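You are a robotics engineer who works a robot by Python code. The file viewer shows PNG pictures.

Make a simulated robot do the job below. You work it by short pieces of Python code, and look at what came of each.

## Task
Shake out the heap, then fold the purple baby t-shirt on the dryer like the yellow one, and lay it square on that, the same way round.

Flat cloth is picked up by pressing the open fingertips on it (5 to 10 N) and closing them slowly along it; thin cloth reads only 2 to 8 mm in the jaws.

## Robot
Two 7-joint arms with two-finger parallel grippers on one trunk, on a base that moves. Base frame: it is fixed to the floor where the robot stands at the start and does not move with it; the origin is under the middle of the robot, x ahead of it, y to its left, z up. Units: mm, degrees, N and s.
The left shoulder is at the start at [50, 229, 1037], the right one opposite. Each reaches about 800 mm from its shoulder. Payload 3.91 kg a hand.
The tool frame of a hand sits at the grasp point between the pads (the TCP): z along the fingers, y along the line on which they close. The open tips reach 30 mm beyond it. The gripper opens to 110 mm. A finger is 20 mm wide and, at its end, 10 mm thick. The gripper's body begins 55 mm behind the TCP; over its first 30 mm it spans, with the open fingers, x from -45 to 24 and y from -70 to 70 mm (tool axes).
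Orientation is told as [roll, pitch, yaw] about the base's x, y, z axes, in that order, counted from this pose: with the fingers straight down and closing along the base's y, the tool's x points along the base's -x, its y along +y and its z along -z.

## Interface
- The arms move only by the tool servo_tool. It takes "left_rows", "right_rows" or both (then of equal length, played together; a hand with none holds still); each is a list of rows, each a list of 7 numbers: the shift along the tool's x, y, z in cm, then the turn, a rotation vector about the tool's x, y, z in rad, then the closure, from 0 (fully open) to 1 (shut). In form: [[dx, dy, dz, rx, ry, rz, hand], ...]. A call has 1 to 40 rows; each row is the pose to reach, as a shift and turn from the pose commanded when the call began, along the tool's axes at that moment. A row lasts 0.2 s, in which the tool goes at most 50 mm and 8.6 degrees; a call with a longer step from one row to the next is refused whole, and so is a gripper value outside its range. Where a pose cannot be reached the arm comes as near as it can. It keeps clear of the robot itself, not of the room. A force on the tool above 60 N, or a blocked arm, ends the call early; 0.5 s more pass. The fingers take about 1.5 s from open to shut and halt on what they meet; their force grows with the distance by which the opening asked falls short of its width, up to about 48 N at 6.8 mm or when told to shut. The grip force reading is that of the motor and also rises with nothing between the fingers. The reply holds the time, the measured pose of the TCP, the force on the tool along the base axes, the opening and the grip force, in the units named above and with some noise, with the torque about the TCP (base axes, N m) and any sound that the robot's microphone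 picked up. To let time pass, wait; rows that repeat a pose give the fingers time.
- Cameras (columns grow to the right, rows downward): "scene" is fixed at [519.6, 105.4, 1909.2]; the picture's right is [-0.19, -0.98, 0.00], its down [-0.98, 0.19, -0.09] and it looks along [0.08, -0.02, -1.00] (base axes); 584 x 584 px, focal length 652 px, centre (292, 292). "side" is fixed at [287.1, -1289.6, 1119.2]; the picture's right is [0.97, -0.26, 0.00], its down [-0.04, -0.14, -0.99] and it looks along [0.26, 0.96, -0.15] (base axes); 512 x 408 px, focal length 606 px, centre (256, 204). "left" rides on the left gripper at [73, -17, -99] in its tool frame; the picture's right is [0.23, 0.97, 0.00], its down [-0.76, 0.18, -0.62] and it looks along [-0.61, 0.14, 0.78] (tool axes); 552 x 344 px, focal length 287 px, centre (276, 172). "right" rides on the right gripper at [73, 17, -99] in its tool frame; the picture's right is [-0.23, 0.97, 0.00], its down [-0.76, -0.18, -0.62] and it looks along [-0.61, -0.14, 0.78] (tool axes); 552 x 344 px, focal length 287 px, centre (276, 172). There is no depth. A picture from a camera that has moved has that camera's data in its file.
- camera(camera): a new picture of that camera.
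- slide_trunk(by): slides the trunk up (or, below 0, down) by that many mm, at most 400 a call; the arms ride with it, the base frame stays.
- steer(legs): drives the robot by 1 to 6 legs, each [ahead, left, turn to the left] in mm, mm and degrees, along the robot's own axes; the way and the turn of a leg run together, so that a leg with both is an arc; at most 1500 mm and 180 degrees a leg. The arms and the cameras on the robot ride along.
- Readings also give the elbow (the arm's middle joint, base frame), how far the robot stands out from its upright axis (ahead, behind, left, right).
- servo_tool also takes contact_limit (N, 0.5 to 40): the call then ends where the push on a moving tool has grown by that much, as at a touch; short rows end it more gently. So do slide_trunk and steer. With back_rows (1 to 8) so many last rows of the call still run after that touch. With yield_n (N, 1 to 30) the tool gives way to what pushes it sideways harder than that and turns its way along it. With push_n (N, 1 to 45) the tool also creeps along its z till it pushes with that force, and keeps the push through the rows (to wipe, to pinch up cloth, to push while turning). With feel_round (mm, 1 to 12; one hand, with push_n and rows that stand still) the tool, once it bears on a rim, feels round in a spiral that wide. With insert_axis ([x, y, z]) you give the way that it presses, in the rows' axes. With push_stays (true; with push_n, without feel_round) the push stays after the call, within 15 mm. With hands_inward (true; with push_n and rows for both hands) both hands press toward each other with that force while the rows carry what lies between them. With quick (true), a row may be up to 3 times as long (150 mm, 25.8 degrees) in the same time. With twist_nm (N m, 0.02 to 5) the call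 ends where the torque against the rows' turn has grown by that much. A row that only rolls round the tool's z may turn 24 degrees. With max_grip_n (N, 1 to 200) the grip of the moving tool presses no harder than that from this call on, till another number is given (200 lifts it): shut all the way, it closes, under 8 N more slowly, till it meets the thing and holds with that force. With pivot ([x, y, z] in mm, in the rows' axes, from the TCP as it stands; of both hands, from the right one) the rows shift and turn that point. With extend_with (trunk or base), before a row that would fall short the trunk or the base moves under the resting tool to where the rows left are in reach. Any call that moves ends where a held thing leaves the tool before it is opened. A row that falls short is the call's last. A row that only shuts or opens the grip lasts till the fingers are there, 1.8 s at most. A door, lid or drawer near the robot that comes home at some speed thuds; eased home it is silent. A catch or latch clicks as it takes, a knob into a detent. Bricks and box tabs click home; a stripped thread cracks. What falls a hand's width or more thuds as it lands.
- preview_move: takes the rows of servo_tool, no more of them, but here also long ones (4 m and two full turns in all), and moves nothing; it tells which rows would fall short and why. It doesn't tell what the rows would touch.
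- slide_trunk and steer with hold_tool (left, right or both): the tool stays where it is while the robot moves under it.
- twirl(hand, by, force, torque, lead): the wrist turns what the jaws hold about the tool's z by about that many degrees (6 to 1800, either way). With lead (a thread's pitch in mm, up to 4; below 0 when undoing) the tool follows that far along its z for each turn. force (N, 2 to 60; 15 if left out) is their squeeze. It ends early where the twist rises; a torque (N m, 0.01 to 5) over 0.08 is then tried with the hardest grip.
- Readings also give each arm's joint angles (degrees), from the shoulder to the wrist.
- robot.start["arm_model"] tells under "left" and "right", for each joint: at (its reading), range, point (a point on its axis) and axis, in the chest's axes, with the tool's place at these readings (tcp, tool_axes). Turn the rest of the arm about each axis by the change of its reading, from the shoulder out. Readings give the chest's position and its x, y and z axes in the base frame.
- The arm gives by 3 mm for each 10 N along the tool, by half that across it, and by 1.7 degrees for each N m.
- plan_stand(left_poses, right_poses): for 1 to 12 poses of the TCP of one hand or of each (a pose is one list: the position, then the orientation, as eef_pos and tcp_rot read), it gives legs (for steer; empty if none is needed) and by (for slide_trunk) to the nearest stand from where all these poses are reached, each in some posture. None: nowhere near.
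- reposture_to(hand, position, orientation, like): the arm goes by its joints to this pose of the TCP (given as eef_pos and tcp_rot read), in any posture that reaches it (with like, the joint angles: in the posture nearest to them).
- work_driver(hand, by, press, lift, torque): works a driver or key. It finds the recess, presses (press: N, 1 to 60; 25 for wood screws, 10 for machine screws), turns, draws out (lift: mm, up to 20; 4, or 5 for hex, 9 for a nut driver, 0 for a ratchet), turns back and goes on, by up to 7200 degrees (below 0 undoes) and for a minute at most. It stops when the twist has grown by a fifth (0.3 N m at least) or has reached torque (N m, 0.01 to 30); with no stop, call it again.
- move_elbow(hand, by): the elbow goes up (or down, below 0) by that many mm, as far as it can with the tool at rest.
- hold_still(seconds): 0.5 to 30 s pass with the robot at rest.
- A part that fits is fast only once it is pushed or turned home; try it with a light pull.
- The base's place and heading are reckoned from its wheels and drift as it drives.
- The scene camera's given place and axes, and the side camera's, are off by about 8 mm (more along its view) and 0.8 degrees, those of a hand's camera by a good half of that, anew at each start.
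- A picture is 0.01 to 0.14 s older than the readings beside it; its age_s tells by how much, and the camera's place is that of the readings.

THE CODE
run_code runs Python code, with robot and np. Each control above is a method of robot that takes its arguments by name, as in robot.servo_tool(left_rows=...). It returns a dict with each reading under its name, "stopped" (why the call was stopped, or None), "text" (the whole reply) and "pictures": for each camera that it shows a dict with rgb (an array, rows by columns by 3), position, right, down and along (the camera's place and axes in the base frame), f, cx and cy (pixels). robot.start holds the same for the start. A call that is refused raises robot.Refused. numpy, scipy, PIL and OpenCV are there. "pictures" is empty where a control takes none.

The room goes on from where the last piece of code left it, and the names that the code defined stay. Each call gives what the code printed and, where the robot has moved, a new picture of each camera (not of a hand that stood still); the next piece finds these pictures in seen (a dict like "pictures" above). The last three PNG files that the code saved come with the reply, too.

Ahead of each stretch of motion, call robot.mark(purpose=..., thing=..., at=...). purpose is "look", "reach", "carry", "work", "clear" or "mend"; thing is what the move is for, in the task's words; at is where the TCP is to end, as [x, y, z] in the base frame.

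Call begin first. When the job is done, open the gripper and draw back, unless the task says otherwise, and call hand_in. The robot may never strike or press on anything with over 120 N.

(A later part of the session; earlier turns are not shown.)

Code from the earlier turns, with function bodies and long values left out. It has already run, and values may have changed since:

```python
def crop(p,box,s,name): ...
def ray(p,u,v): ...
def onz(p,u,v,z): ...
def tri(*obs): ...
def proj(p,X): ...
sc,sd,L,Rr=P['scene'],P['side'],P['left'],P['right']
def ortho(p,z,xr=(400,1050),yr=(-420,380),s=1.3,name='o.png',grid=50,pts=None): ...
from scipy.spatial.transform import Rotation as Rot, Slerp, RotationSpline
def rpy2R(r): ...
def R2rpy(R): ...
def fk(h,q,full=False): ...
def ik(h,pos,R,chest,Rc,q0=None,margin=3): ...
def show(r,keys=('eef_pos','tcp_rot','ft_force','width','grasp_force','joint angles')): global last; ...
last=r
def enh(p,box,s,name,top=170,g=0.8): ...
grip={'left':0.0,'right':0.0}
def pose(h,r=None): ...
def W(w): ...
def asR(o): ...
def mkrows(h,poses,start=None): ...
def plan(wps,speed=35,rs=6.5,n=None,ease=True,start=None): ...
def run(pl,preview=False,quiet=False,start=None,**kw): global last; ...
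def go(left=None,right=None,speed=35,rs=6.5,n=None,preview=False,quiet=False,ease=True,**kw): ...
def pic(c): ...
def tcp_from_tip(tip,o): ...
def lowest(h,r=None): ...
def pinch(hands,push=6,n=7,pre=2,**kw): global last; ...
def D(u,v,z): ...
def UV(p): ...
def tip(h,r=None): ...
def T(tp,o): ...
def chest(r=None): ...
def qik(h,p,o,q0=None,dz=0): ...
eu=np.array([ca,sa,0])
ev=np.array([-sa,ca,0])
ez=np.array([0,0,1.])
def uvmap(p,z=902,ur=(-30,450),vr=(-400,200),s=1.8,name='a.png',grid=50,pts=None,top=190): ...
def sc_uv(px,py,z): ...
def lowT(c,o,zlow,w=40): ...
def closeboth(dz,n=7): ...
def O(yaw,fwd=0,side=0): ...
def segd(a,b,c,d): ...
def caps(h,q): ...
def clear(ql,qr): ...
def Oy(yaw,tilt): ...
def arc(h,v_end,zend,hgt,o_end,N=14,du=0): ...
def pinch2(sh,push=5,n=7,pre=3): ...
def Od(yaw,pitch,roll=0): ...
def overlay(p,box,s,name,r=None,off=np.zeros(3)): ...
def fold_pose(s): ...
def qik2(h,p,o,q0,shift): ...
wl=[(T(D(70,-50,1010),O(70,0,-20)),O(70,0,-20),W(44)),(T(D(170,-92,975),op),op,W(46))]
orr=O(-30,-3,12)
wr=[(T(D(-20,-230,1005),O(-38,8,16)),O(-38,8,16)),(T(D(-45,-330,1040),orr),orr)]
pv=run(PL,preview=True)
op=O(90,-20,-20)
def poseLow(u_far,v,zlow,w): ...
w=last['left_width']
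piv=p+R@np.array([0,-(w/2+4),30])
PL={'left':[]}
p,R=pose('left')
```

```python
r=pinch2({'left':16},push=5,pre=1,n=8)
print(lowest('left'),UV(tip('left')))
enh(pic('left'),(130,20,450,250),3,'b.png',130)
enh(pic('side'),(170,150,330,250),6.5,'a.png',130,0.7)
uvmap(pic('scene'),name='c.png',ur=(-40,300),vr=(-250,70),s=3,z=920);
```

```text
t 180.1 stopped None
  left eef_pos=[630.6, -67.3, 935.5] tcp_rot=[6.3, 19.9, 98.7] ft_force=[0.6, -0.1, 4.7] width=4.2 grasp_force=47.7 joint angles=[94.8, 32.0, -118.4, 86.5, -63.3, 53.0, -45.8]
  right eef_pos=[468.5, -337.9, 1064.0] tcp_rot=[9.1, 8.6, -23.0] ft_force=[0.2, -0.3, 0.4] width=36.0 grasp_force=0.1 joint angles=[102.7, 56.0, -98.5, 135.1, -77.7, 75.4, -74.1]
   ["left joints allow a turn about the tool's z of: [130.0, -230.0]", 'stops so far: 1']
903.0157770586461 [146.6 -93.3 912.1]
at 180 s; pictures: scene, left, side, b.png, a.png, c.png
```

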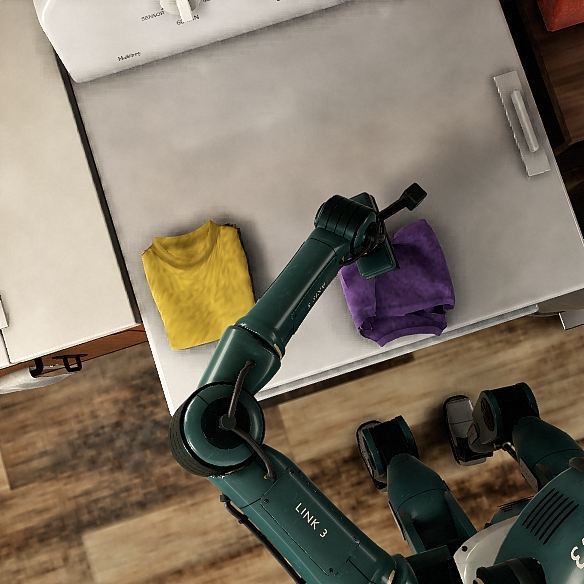

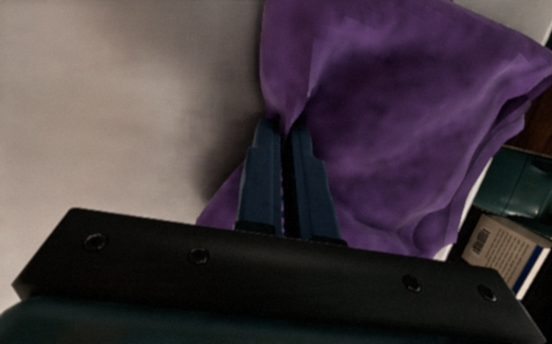

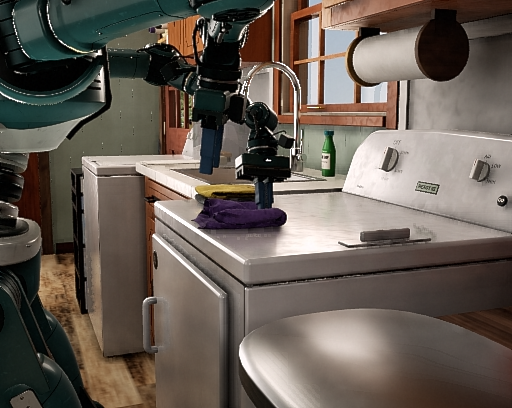

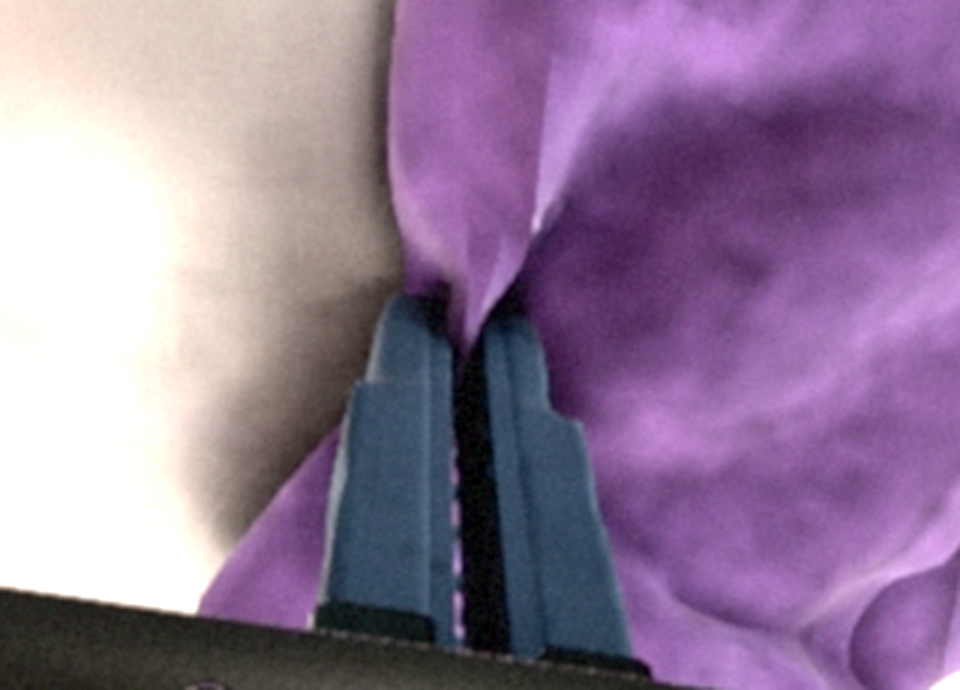

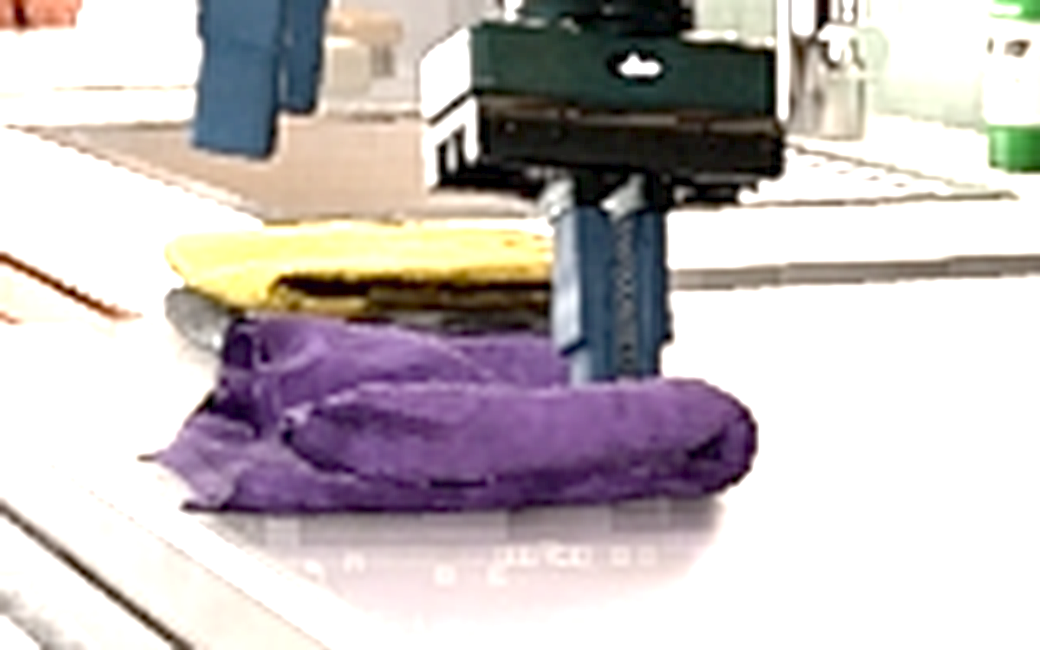

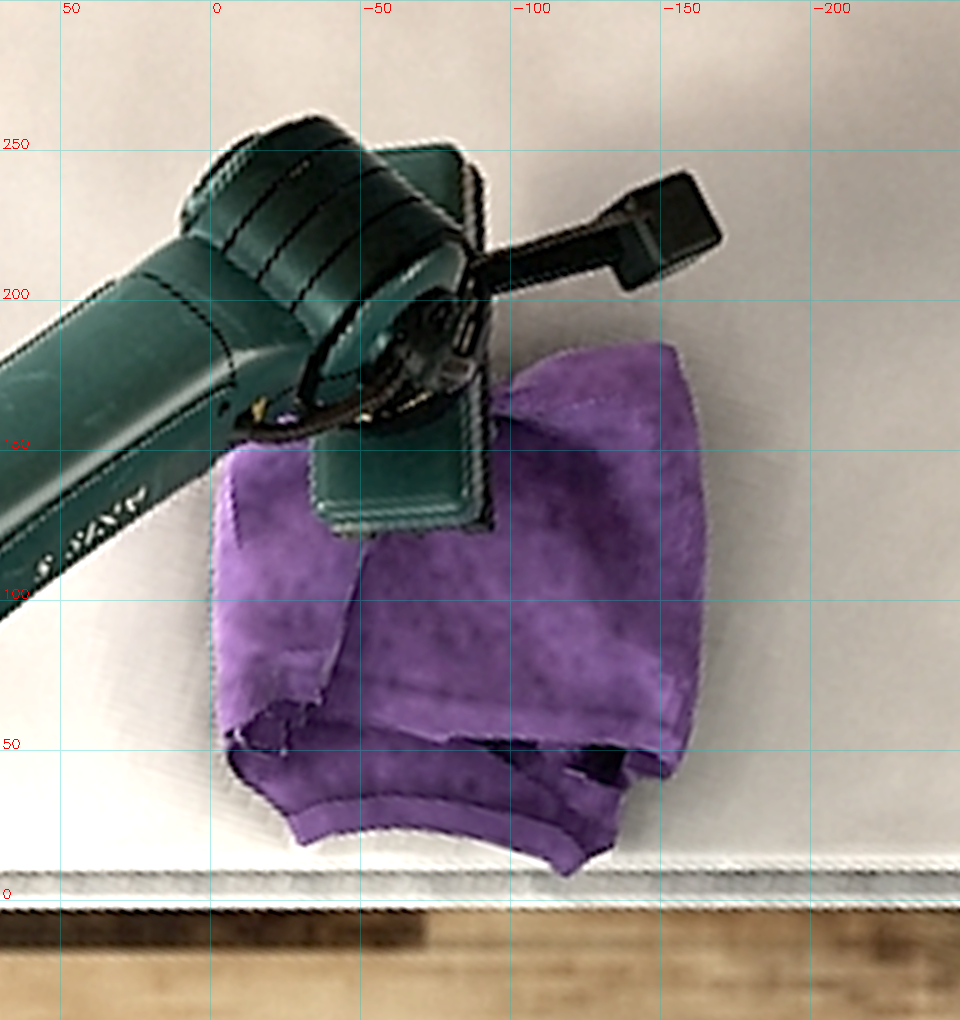

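```python
wl=[(T(D(135,-93,980),O(90,-4,-20)),O(90,-4,-20)),(T(D(115,-85,1070),O(90,2,-20)),O(90,2,-20)),(T(D(160,-10,1150),O(90,12,-20)),O(90,12,-20))]
pv=go(left=wl,preview=True,speed=22)
if 'every row' in pv['text']:
    robot.mark(purpose='carry',thing='purple baby t-shirt (folded, onto the yellow one)',at=[float(x) for x in T(D(125,192,960),O(90,48,-20))])
    r=go(left=wl,speed=22)
    enh(pic('side'),(190,60,330,230),6,'a.png',110,0.7)
    enh(pic('left'),(0,0,552,260),2,'b.png',130)
```

```text
16 rows: every row is in reach
t 183.8 stopped None
  left eef_pos=[627.1, 16.1, 1171.2] tcp_rot=[-12.4, 19.5, 92.1] ft_force=[-0.2, 0.2, -0.6] width=4.0 grasp_force=48.1 joint angles=[122.9, 51.1, -112.1, 100.3, -63.8, 68.5, -46.1]
  right eef_pos=[468.7, -337.8, 1063.9] tcp_rot=[9.1, 8.6, -23.0] ft_force=[0.1, -0.5, 0.1] width=36.0 grasp_force=0.0 joint angles=[102.6, 56.0, -98.5, 135.1, -77.9, 75.3, -74.1]
   ["left joints allow a turn about the tool's z of: [130.0, -230.0]", 'stops so far: 1']
at 184 s; pictures: scene, left, side, a.png, b.png
```

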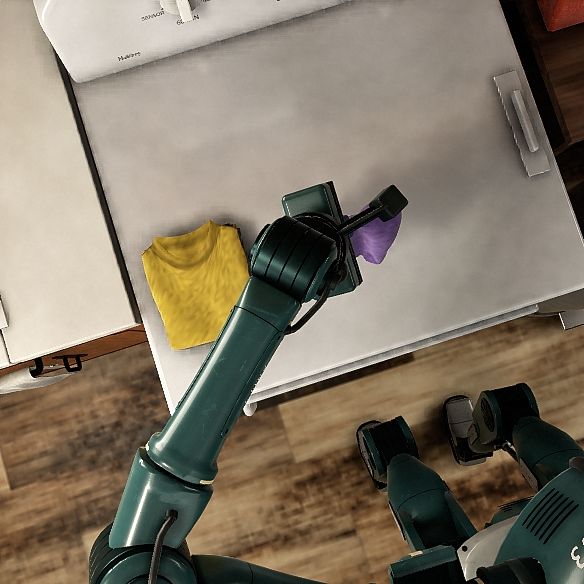

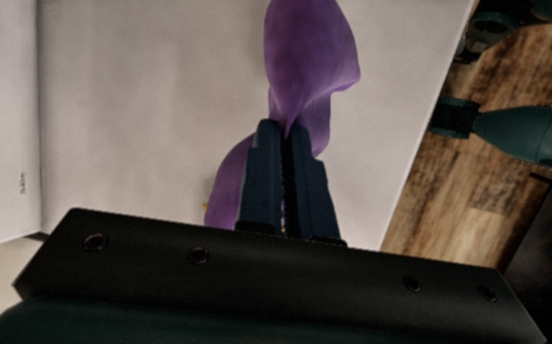

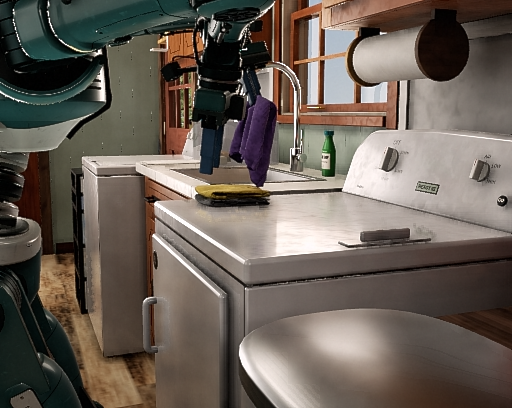

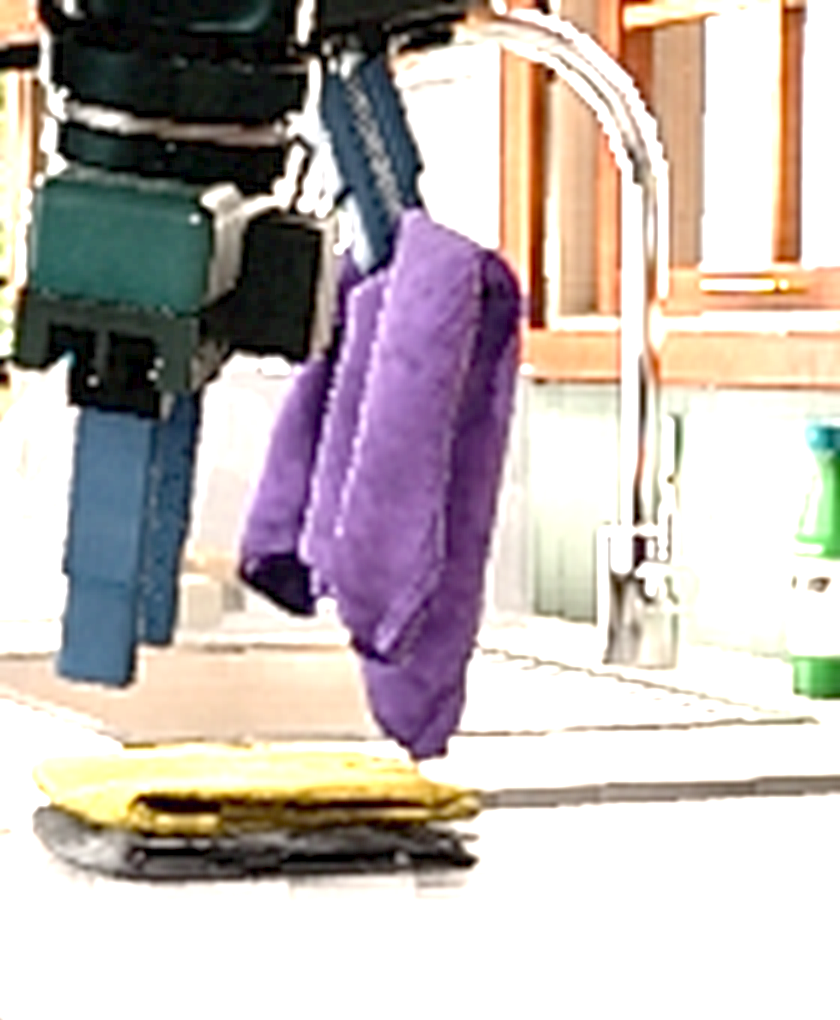

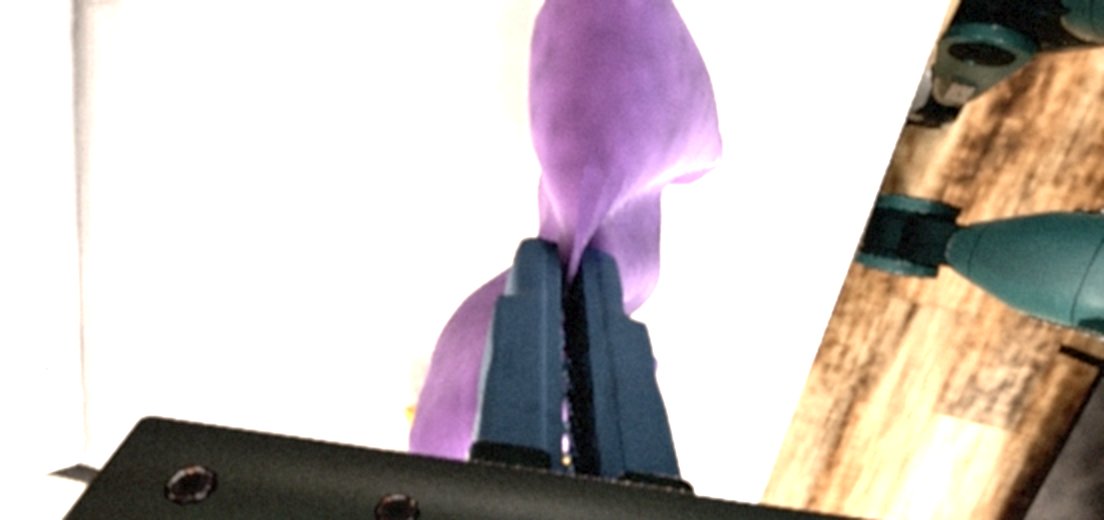

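```python
o=O(90,38,-20)
wl=[(T(D(215,110,1155),O(90,25,-20)),O(90,25,-20)),(T(D(262,194,1135),o),o)]
pv=go(left=wl,preview=True,speed=22)
if 'every row' in pv['text']:
    r=go(left=wl,speed=22)
    enh(pic('side'),(190,70,330,220),6,'a.png',110,0.7)
    enh(pic('left'),(0,0,552,260),2,'b.png',150)
    overlay(pic('scene'),(80,100,300,360),4,'c.png',off=15*eu+8*ev)
```

```text
13 rows: every row is in reach
t 188.5 stopped None
  left eef_pos=[695.8, 229.5, 1154.3] tcp_rot=[-40.1, 15.6, 83.8] ft_force=[0.0, 0.2, -1.1] width=4.0 grasp_force=48.2 joint angles=[113.9, 69.3, -109.6, 83.8, -69.2, 53.0, -85.8]
  right eef_pos=[468.8, -337.7, 1064.0] tcp_rot=[9.1, 8.6, -23.0] ft_force=[0.2, -0.7, 0.4] width=36.0 grasp_force=0.0 joint angles=[102.8, 56.0, -98.4, 135.1, -77.6, 75.4, -74.1]
   ["left joints allow a turn about the tool's z of: [80.0, -260.0]", 'stops so far: 1']
at 189 s; pictures: scene, left, side, a.png, b.png, c.png
```

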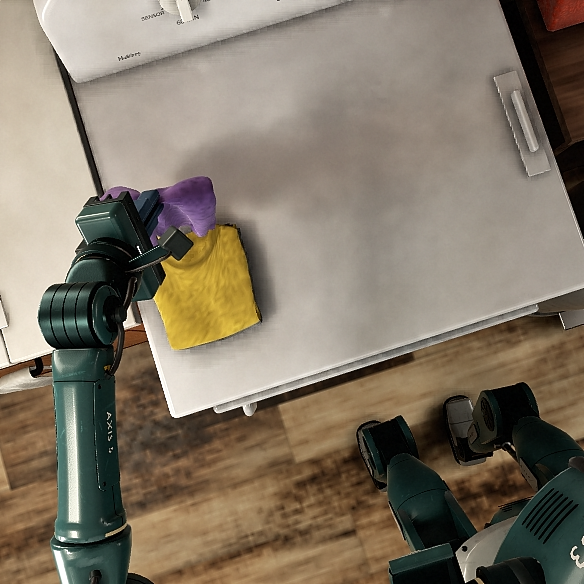

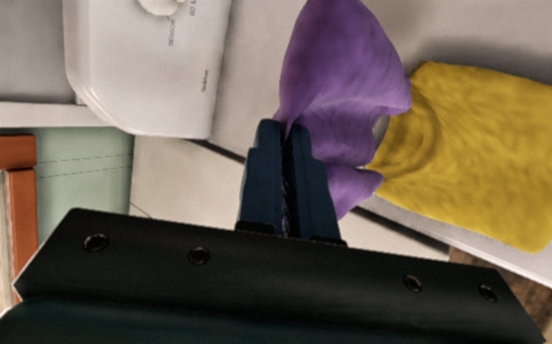

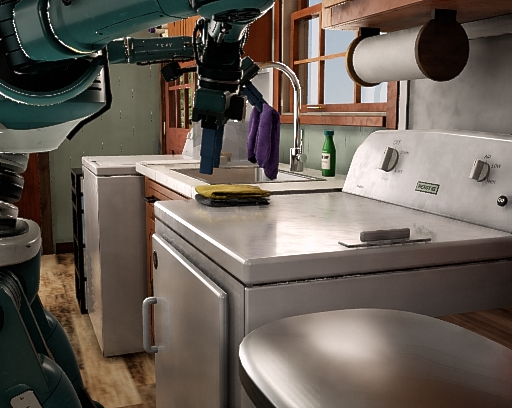

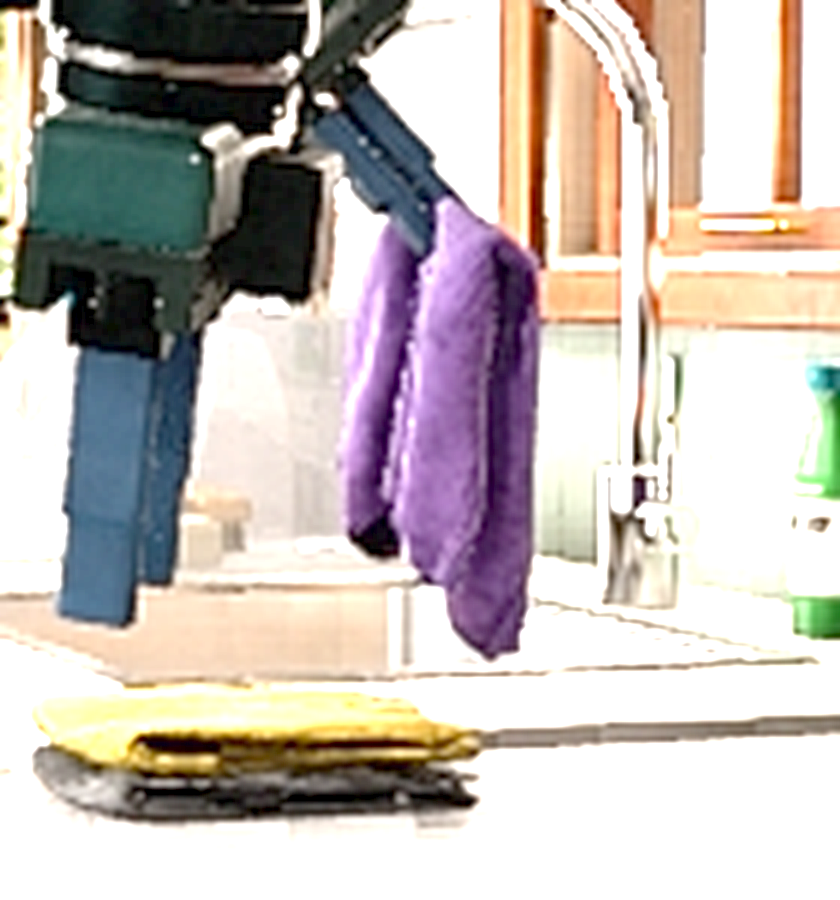

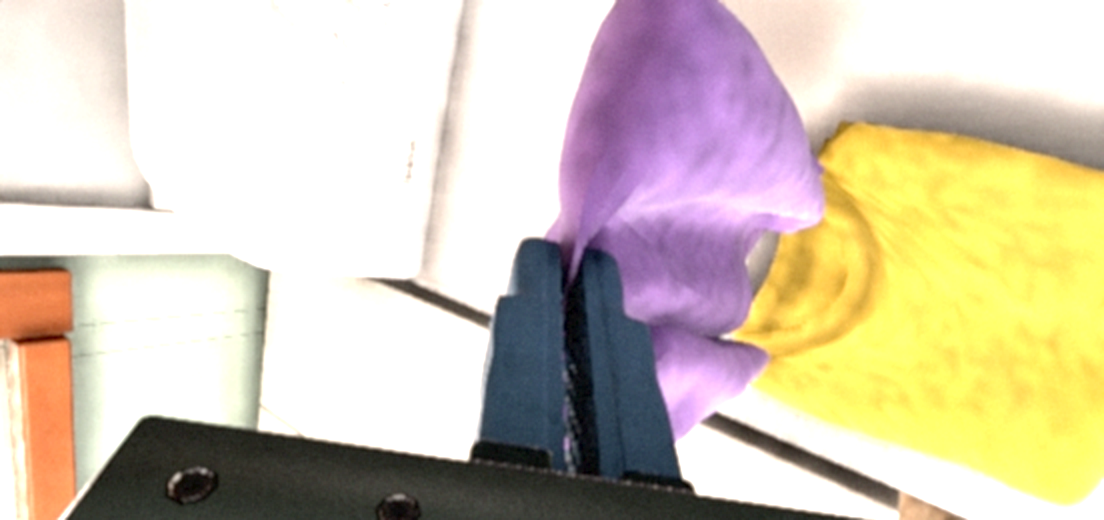

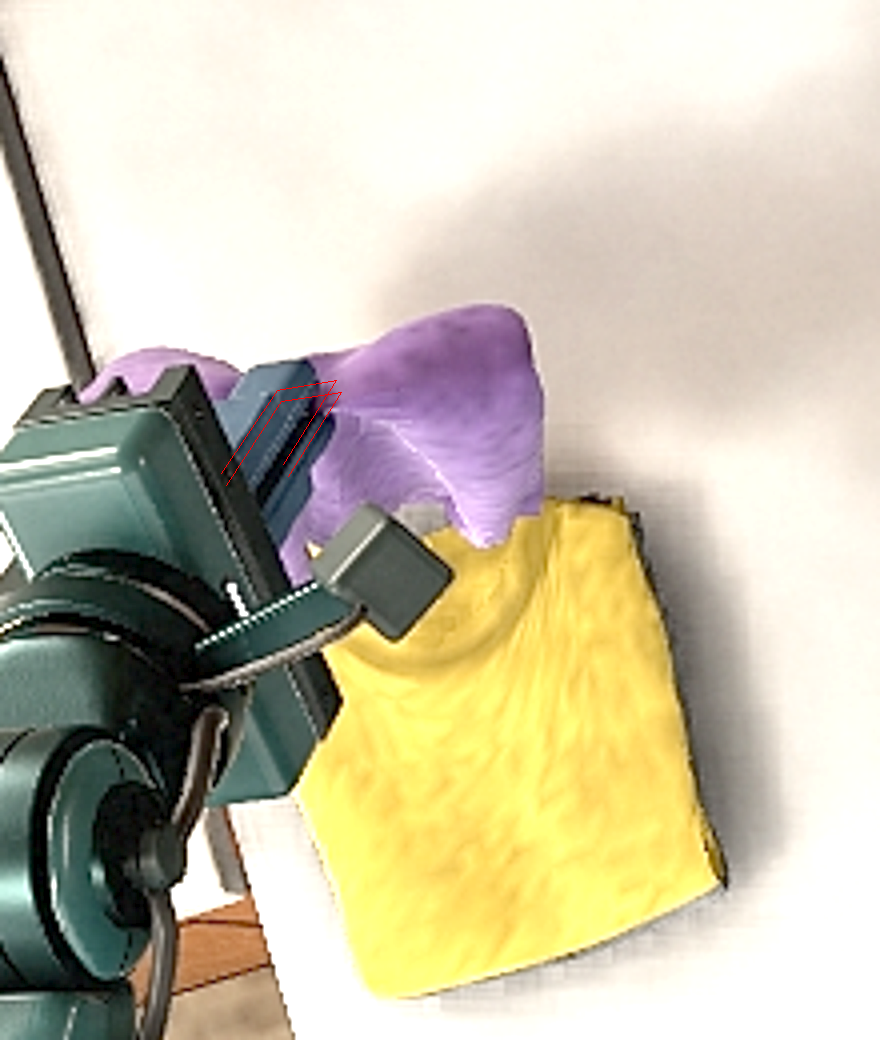

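```python
pts=[(255,1095,40),(230,1067,43),(170,1024,47)]
wl=[(T(D(u,192,z),O(90,f,-20)),O(90,f,-20)) for u,z,f in pts]
pv=go(left=wl,preview=True,speed=16)
if 'every row' in pv['text']:
    robot.mark(purpose='carry',thing='purple baby t-shirt (folded, onto the yellow one)',at=[float(x) for x in T(D(100,191,962),O(90,48,-20))])
    r=go(left=wl,speed=16)
    enh(pic('side'),(170,110,310,220),7,'a.png',110,0.7)
    enh(pic('left'),(0,0,552,260),2,'b.png',150)
    uvmap(pic('scene'),name='c.png',ur=(60,340),vr=(80,330),s=3.5,z=950,grid=20)
```

```text
12 rows: every row is in reach
t 191.9 stopped None
  left eef_pos=[601.4, 215.8, 1041.1] tcp_rot=[-48.4, 13.7, 81.8] ft_force=[0.1, 0.2, -0.5] width=4.0 grasp_force=48.5 joint angles=[105.1, 90.4, -116.8, 110.2, -87.0, 29.5, -81.1]
  right eef_pos=[468.7, -337.8, 1064.0] tcp_rot=[9.1, 8.6, -23.0] ft_force=[0.2, -0.5, 0.3] width=36.0 grasp_force=0.1 joint angles=[102.8, 56.0, -98.4, 135.1, -77.6, 75.4, -74.1]
   ["left joints allow a turn about the tool's z of: [90.0, -250.0]", 'stops so far: 1']
at 193 s; pictures: scene, left, side, a.png, b.png, c.png
```

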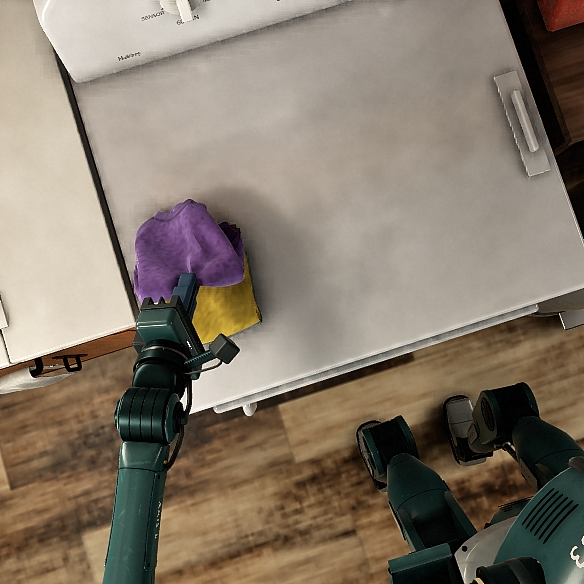

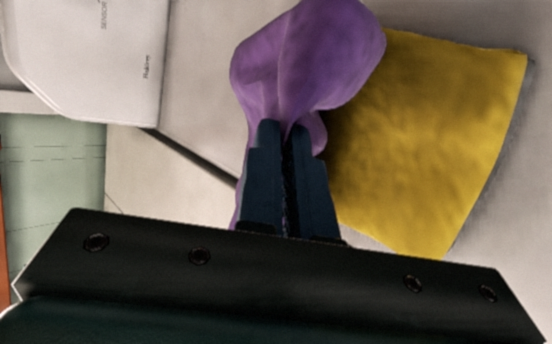

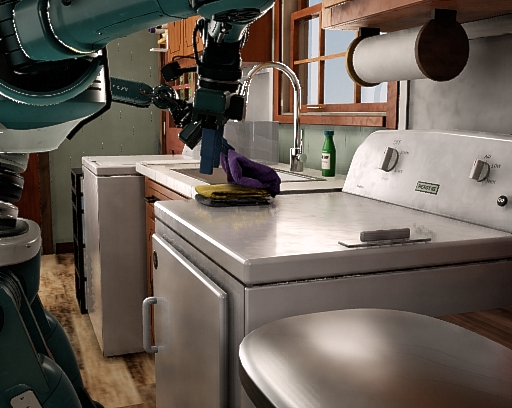

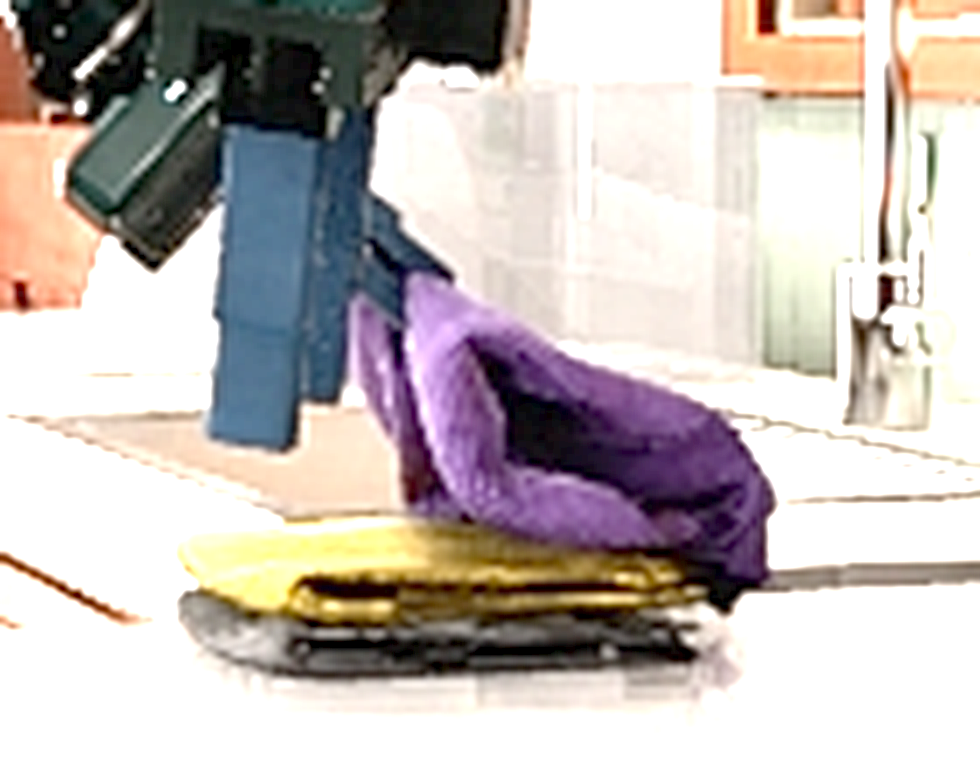

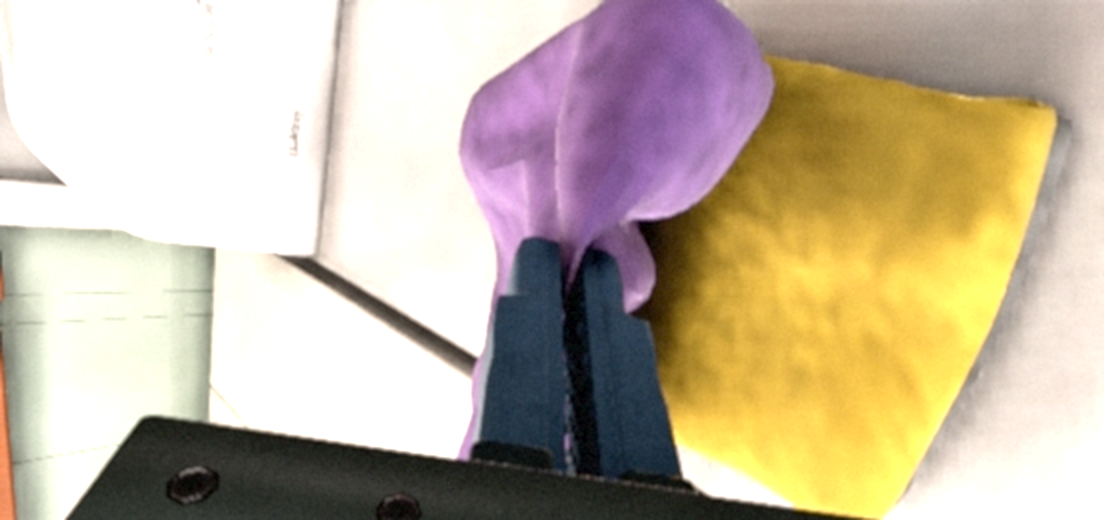

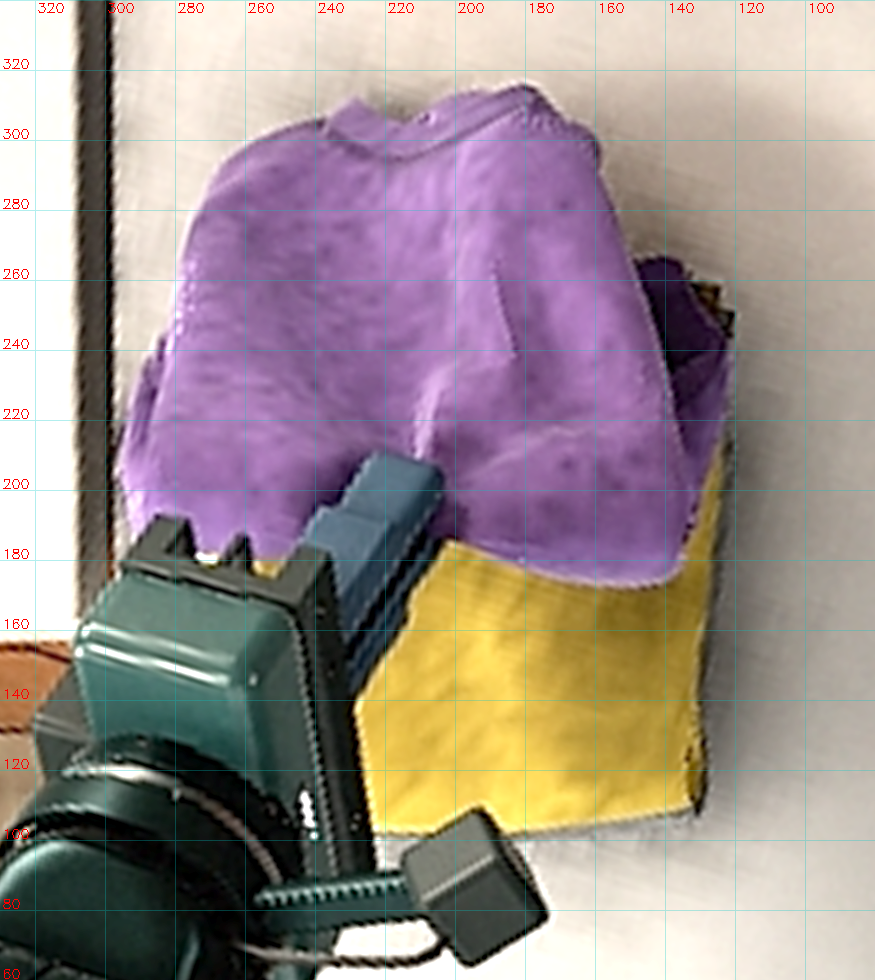

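```python
pts=[(128,994,48),(98,964,48)]
wl=[(T(D(u,187,z),O(90,f,-20)),O(90,f,-20)) for u,z,f in pts]
pv=go(left=wl,preview=True,speed=14)
if 'every row' in pv['text']:
    r=go(left=wl,speed=14)
    enh(pic('side'),(170,130,310,220),7,'a.png',110,0.7)
    enh(pic('left'),(0,0,552,260),2,'b.png',150)
    uvmap(pic('scene'),name='c.png',ur=(60,340),vr=(80,330),s=3.5,z=955,grid=20)
```

```text
9 rows: every row is in reach
t 195.0 stopped None
  left eef_pos=[532.3, 203.3, 978.5] tcp_rot=[-49.9, 12.9, 81.4] ft_force=[0.3, 0.1, -0.2] width=4.0 grasp_force=48.1 joint angles=[101.0, 100.7, -125.9, 119.7, -100.8, 18.5, -78.2]
  right eef_pos=[468.8, -337.7, 1063.8] tcp_rot=[9.1, 8.6, -23.0] ft_force=[0.2, -0.5, 0.3] width=36.0 grasp_force=0.0 joint angles=[102.7, 56.0, -98.5, 135.1, -77.8, 75.3, -74.1]
   ["left joints allow a turn about the tool's z of: [90.0, -250.0]", 'stops so far: 1']
at 196 s; pictures: scene, left, side, a.png, b.png, c.png
```

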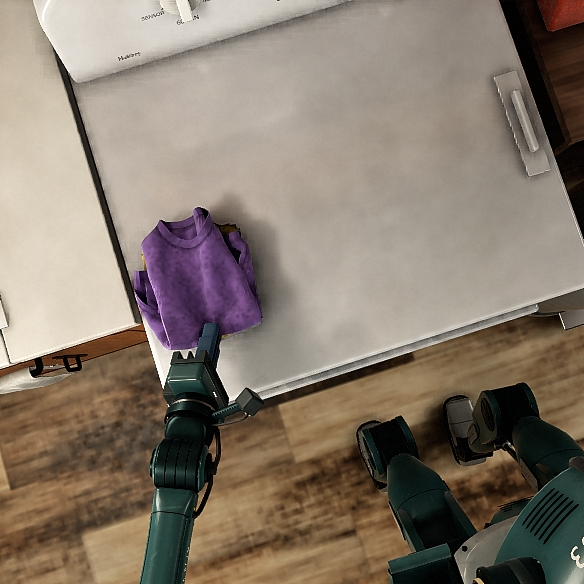

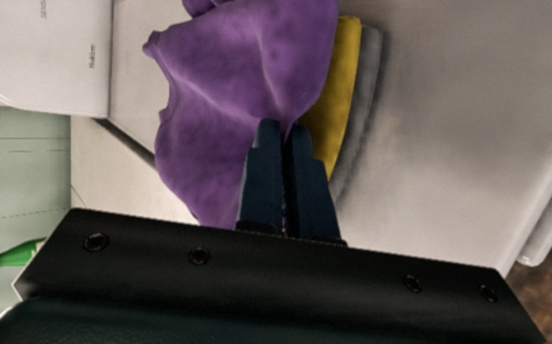

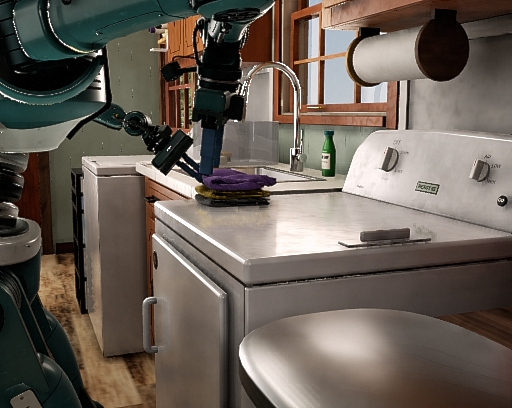

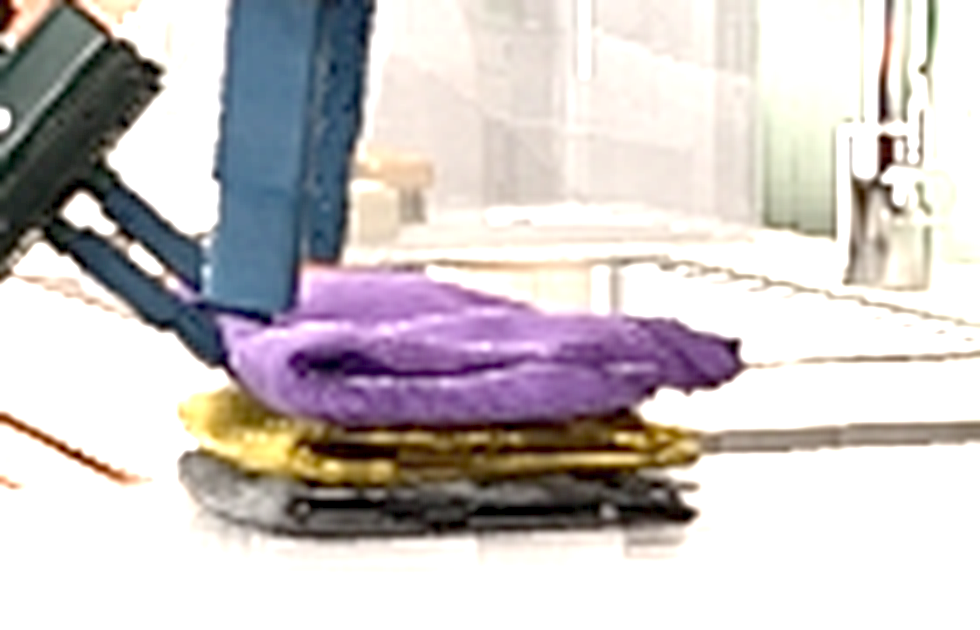

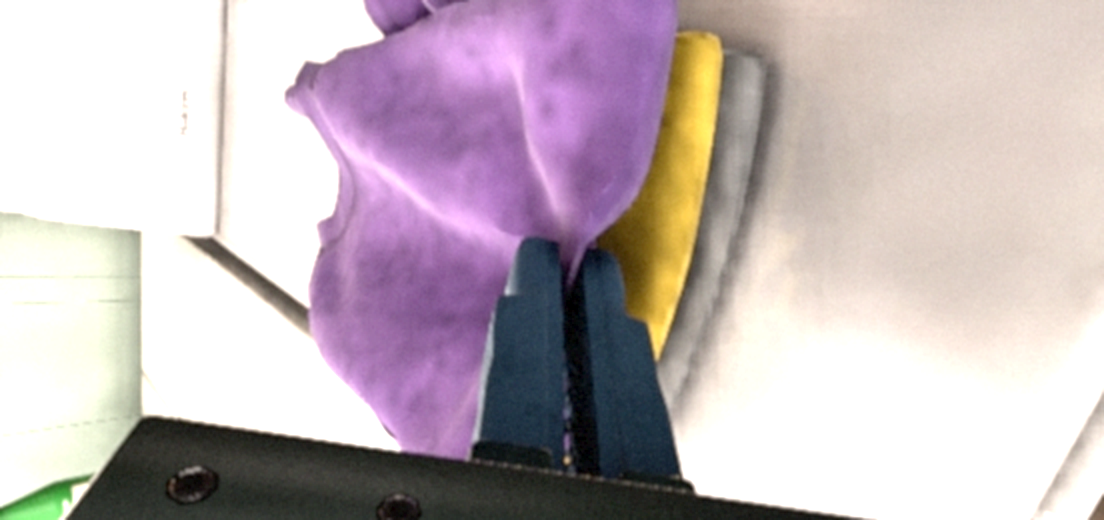

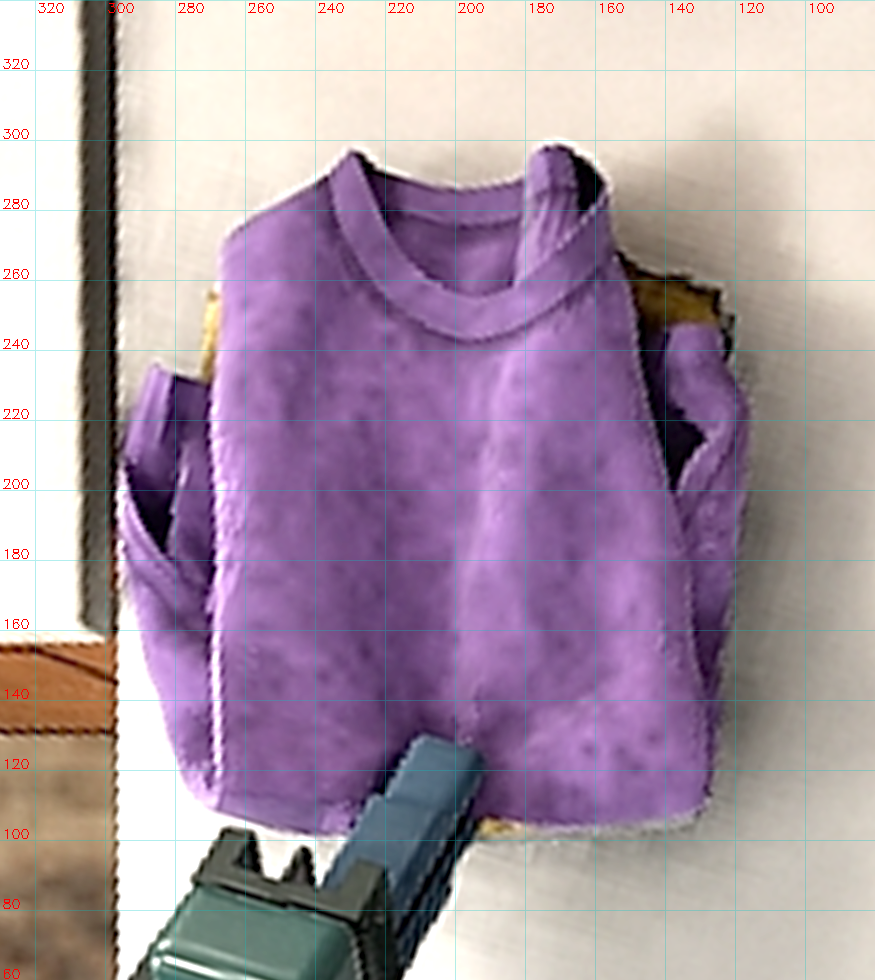

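```python
o=O(90,48,-20);z_=asR(o)[:,2]
p1=T(D(92,186,960),o)
r=go(left=[(p1,o)],n=2,quiet=True)
robot.mark(purpose='clear',thing='purple baby t-shirt (laid on the yellow one)',at=[float(x) for x in T(D(70,290,1020),O(90,25,-20))])
PL={'left':[(p1,o,W(14)),(p1,o,W(24)),(p1-4*eu+1*ez,o,W(26)),(p1-16*eu+4*ez,o,W(26)),(p1-30*eu+9*ez,o,W(26)),(p1-38*eu+24*ez,o,W(28))]}
pv=run(PL,preview=True)
if 'every row' in pv['text']:
    r=run(PL,quiet=True)
    o2=O(90,22,-25)
    wl=[(T(D(70,300,1020),o2),o2,W(40))]
    pv=go(left=wl,preview=True,speed=25)
    if 'every row' in pv['text']: r=go(left=wl,speed=25)
    enh(pic('side'),(170,130,310,220),7,'a.png',110,0.7)
    uvmap(pic('scene'),name='c.png',ur=(60,340),vr=(80,330),s=3.5,z=955,grid=20)
```

```text
6 rows: every row is in reach
7 rows: every row is in reach
t 203.3 stopped None
  left eef_pos=[499.4, 316.2, 1040.5] tcp_rot=[-24.4, 23.0, 86.5] ft_force=[-0.1, 0.0, -0.2] width=40.8 grasp_force=0.0 joint angles=[99.9, 98.6, -103.2, 93.8, -63.5, 68.2, -104.1]
  right eef_pos=[468.7, -337.7, 1064.0] tcp_rot=[9.1, 8.6, -23.0] ft_force=[0.1, -0.6, 0.3] width=36.0 grasp_force=0.1 joint angles=[102.7, 56.0, -98.5, 135.1, -77.8, 75.3, -74.1]
   ["left joints allow a turn about the tool's z of: [70.0, -270.0]", 'stops so far: 1']
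at 203 s; pictures: scene, left, side, a.png, c.png
```

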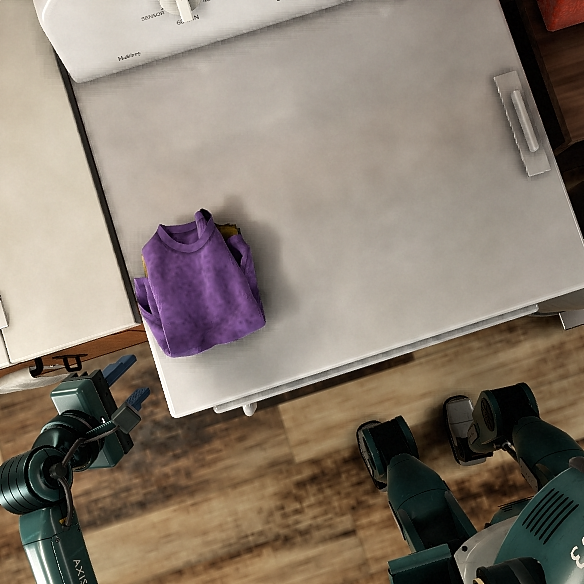

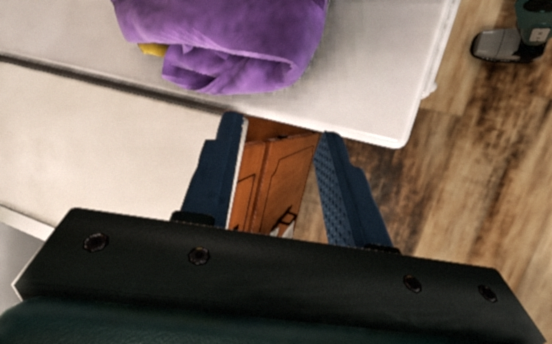

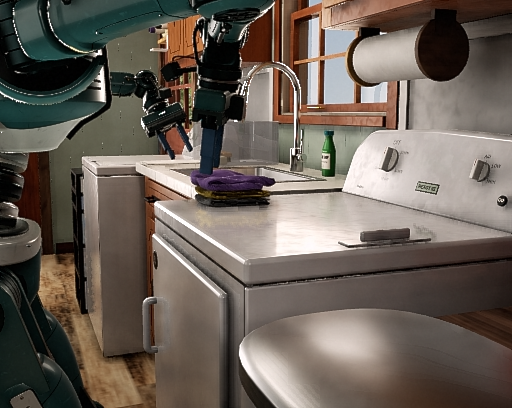

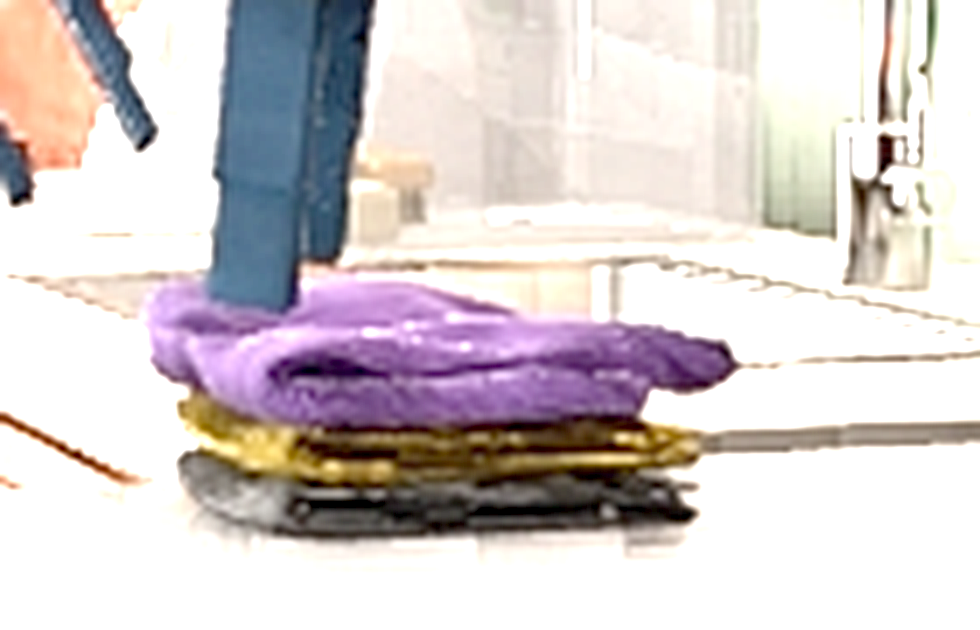

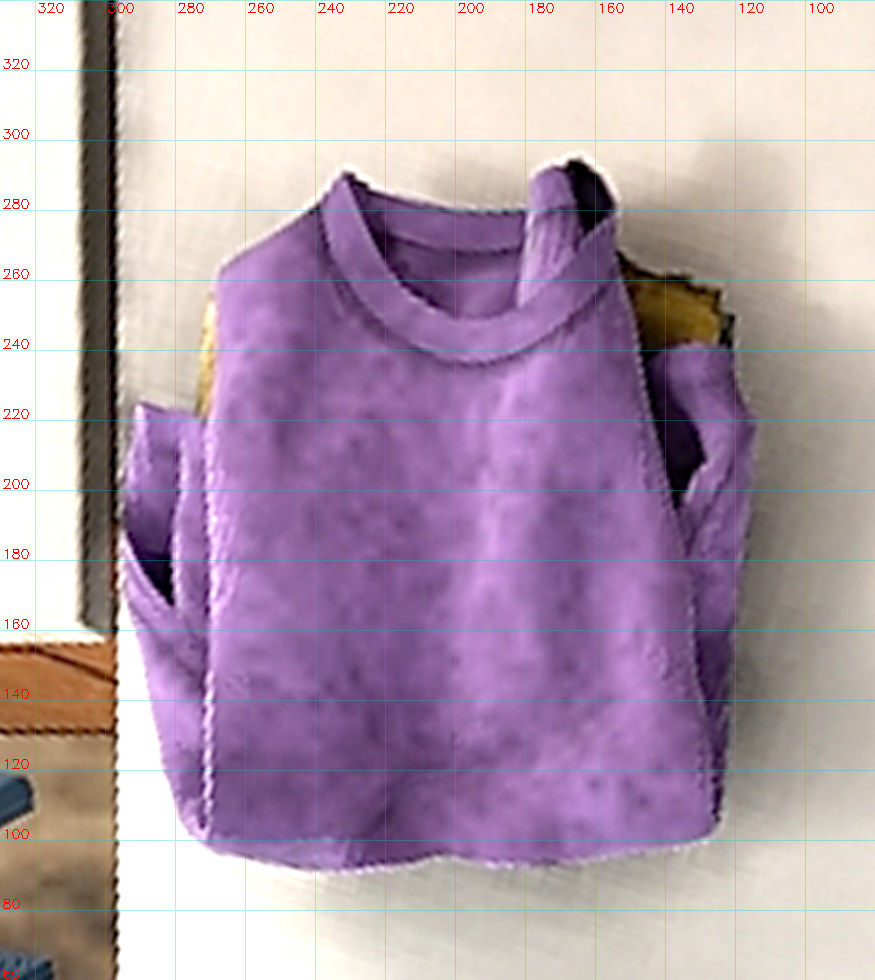

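```python
print('handle',UV(tri((sc,250,413),(sd,144,305-2.3))[0]),tri((sc,250,413),(sd,144,305-2.3))[1])
print('base uv',UV(last['robot x, y, heading'][:2]),last['robot x, y, heading'],last['trunk travel left (down, up)'])
c0,Rc0=chest()
def Oz(side,az,fwd=0,yaw=0):
    """side lean, then swing about the vertical by az, then tip about the dryer's v axis"""
    return Rot.from_rotvec(-np.radians(fwd)*ev).as_matrix()@Rot.from_euler('z',az,degrees=True).as_matrix()@O(yaw,0,side)
for dz in (0,-80):
    sh=-33*eu+300*ev+dz*ez;print('dz',dz)
    ql=[95,40,-110,80,-70,50,-110];qr=[95,30,-110,80,-70,50,-110]
    for name,u,vl,vr,z,a,b in (('push',95,192,None,950,O(0,20,0),O(0,20,0)),('squeeze',205,268,116,942,O(0,35,-5),O(0,35,5)),
        ('clamp',280,245,135,957,Oz(-55,25),Oz(55,-25)),('up',170,250,130,1070,Oz(-55,25,35),Oz(55,-25,35)),('feed',90,250,130,1060,Oz(-55,25,45),Oz(55,-25,45)),('end',235,250,130,962,Oz(-55,25),Oz(55,-25))):
        ql,e1=qik2('left',T(D(u,vl,z),a),a,ql,sh);qr,e2=qik2('right',T(D(u,vr if vr else 192,z),b),b,qr,sh);print(' ',name,ql,e1,qr,e2)
```

```text
handle [-44.1 215.4 648.4] [7.9, 7.9]
base uv [-343.7 -177.6    0. ] [151.6, -215.4, 4.7] [-447.0, 56.0]
dz 0
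  push [ 103.   26. -119.  110. -109.   63.  -87.] 0.0 [ 103.   -6. -118.   87.  -96.   62.  -86.] 0.0
  squeeze [ 100.   37. -123.  101. -127.   47.  -95.] 0.0 [ 101.    6. -125.   85. -117.   47.  -85.] 0.0
  clamp [  65.   36.  -70.   60.  -62.   47. -153.] 0.0 [  68.   15.  -76.   53.  -72.   40. -141.] 0.0
  up [  55.   64.  -67.  112.  -91.   14. -139.] 0.0 [  43.   29.  -49.  108. -134.   37. -116.] 0.0
  feed [  84.   74. -112.  127.  -68.  -15. -169.] 0.0 [  25.   31.  -45.  124. -153.   35. -115.] 0.0
  end [  80.   46. -101.   77.  -39.   32. -158.] 0.0 [  46.   11.  -37.   71. -113.   60. -131.] 0.0
dz -80
  push [ 114.   27. -116.  112.  -96.   67.  -93.] 0.0 [ 110.   -3. -111.   88.  -89.   68.  -91.] 0.0
  squeeze [ 110.   39. -122.  104. -115.   51. -102.] 0.0 [ 108.    9. -119.   88. -108.   53.  -93.] 0.0
  clamp [  76.   40.  -78.   67.  -59.   48. -145.] 0.0 [  78.   18.  -80.   60.  -70.   42. -131.] 0.0
  up [  74.   67.  -74.  115.  -90.   19. -129.] 0.0 [  63.   35.  -60.  111. -131.   38. -100.] 0.0
  feed [  42.   76.  -50.  133. -129.   12. -103.] 0.0 [  47.   38.  -55.  129. -154.   41.  -94.] 0.0
  end [  57.   42.  -48.   82.  -83.   59. -132.] 0.0 [  57.   16.  -45.   77. -106.   61. -120.] 0.0
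at 203 s; pictures: none, as the robot has not moved
```

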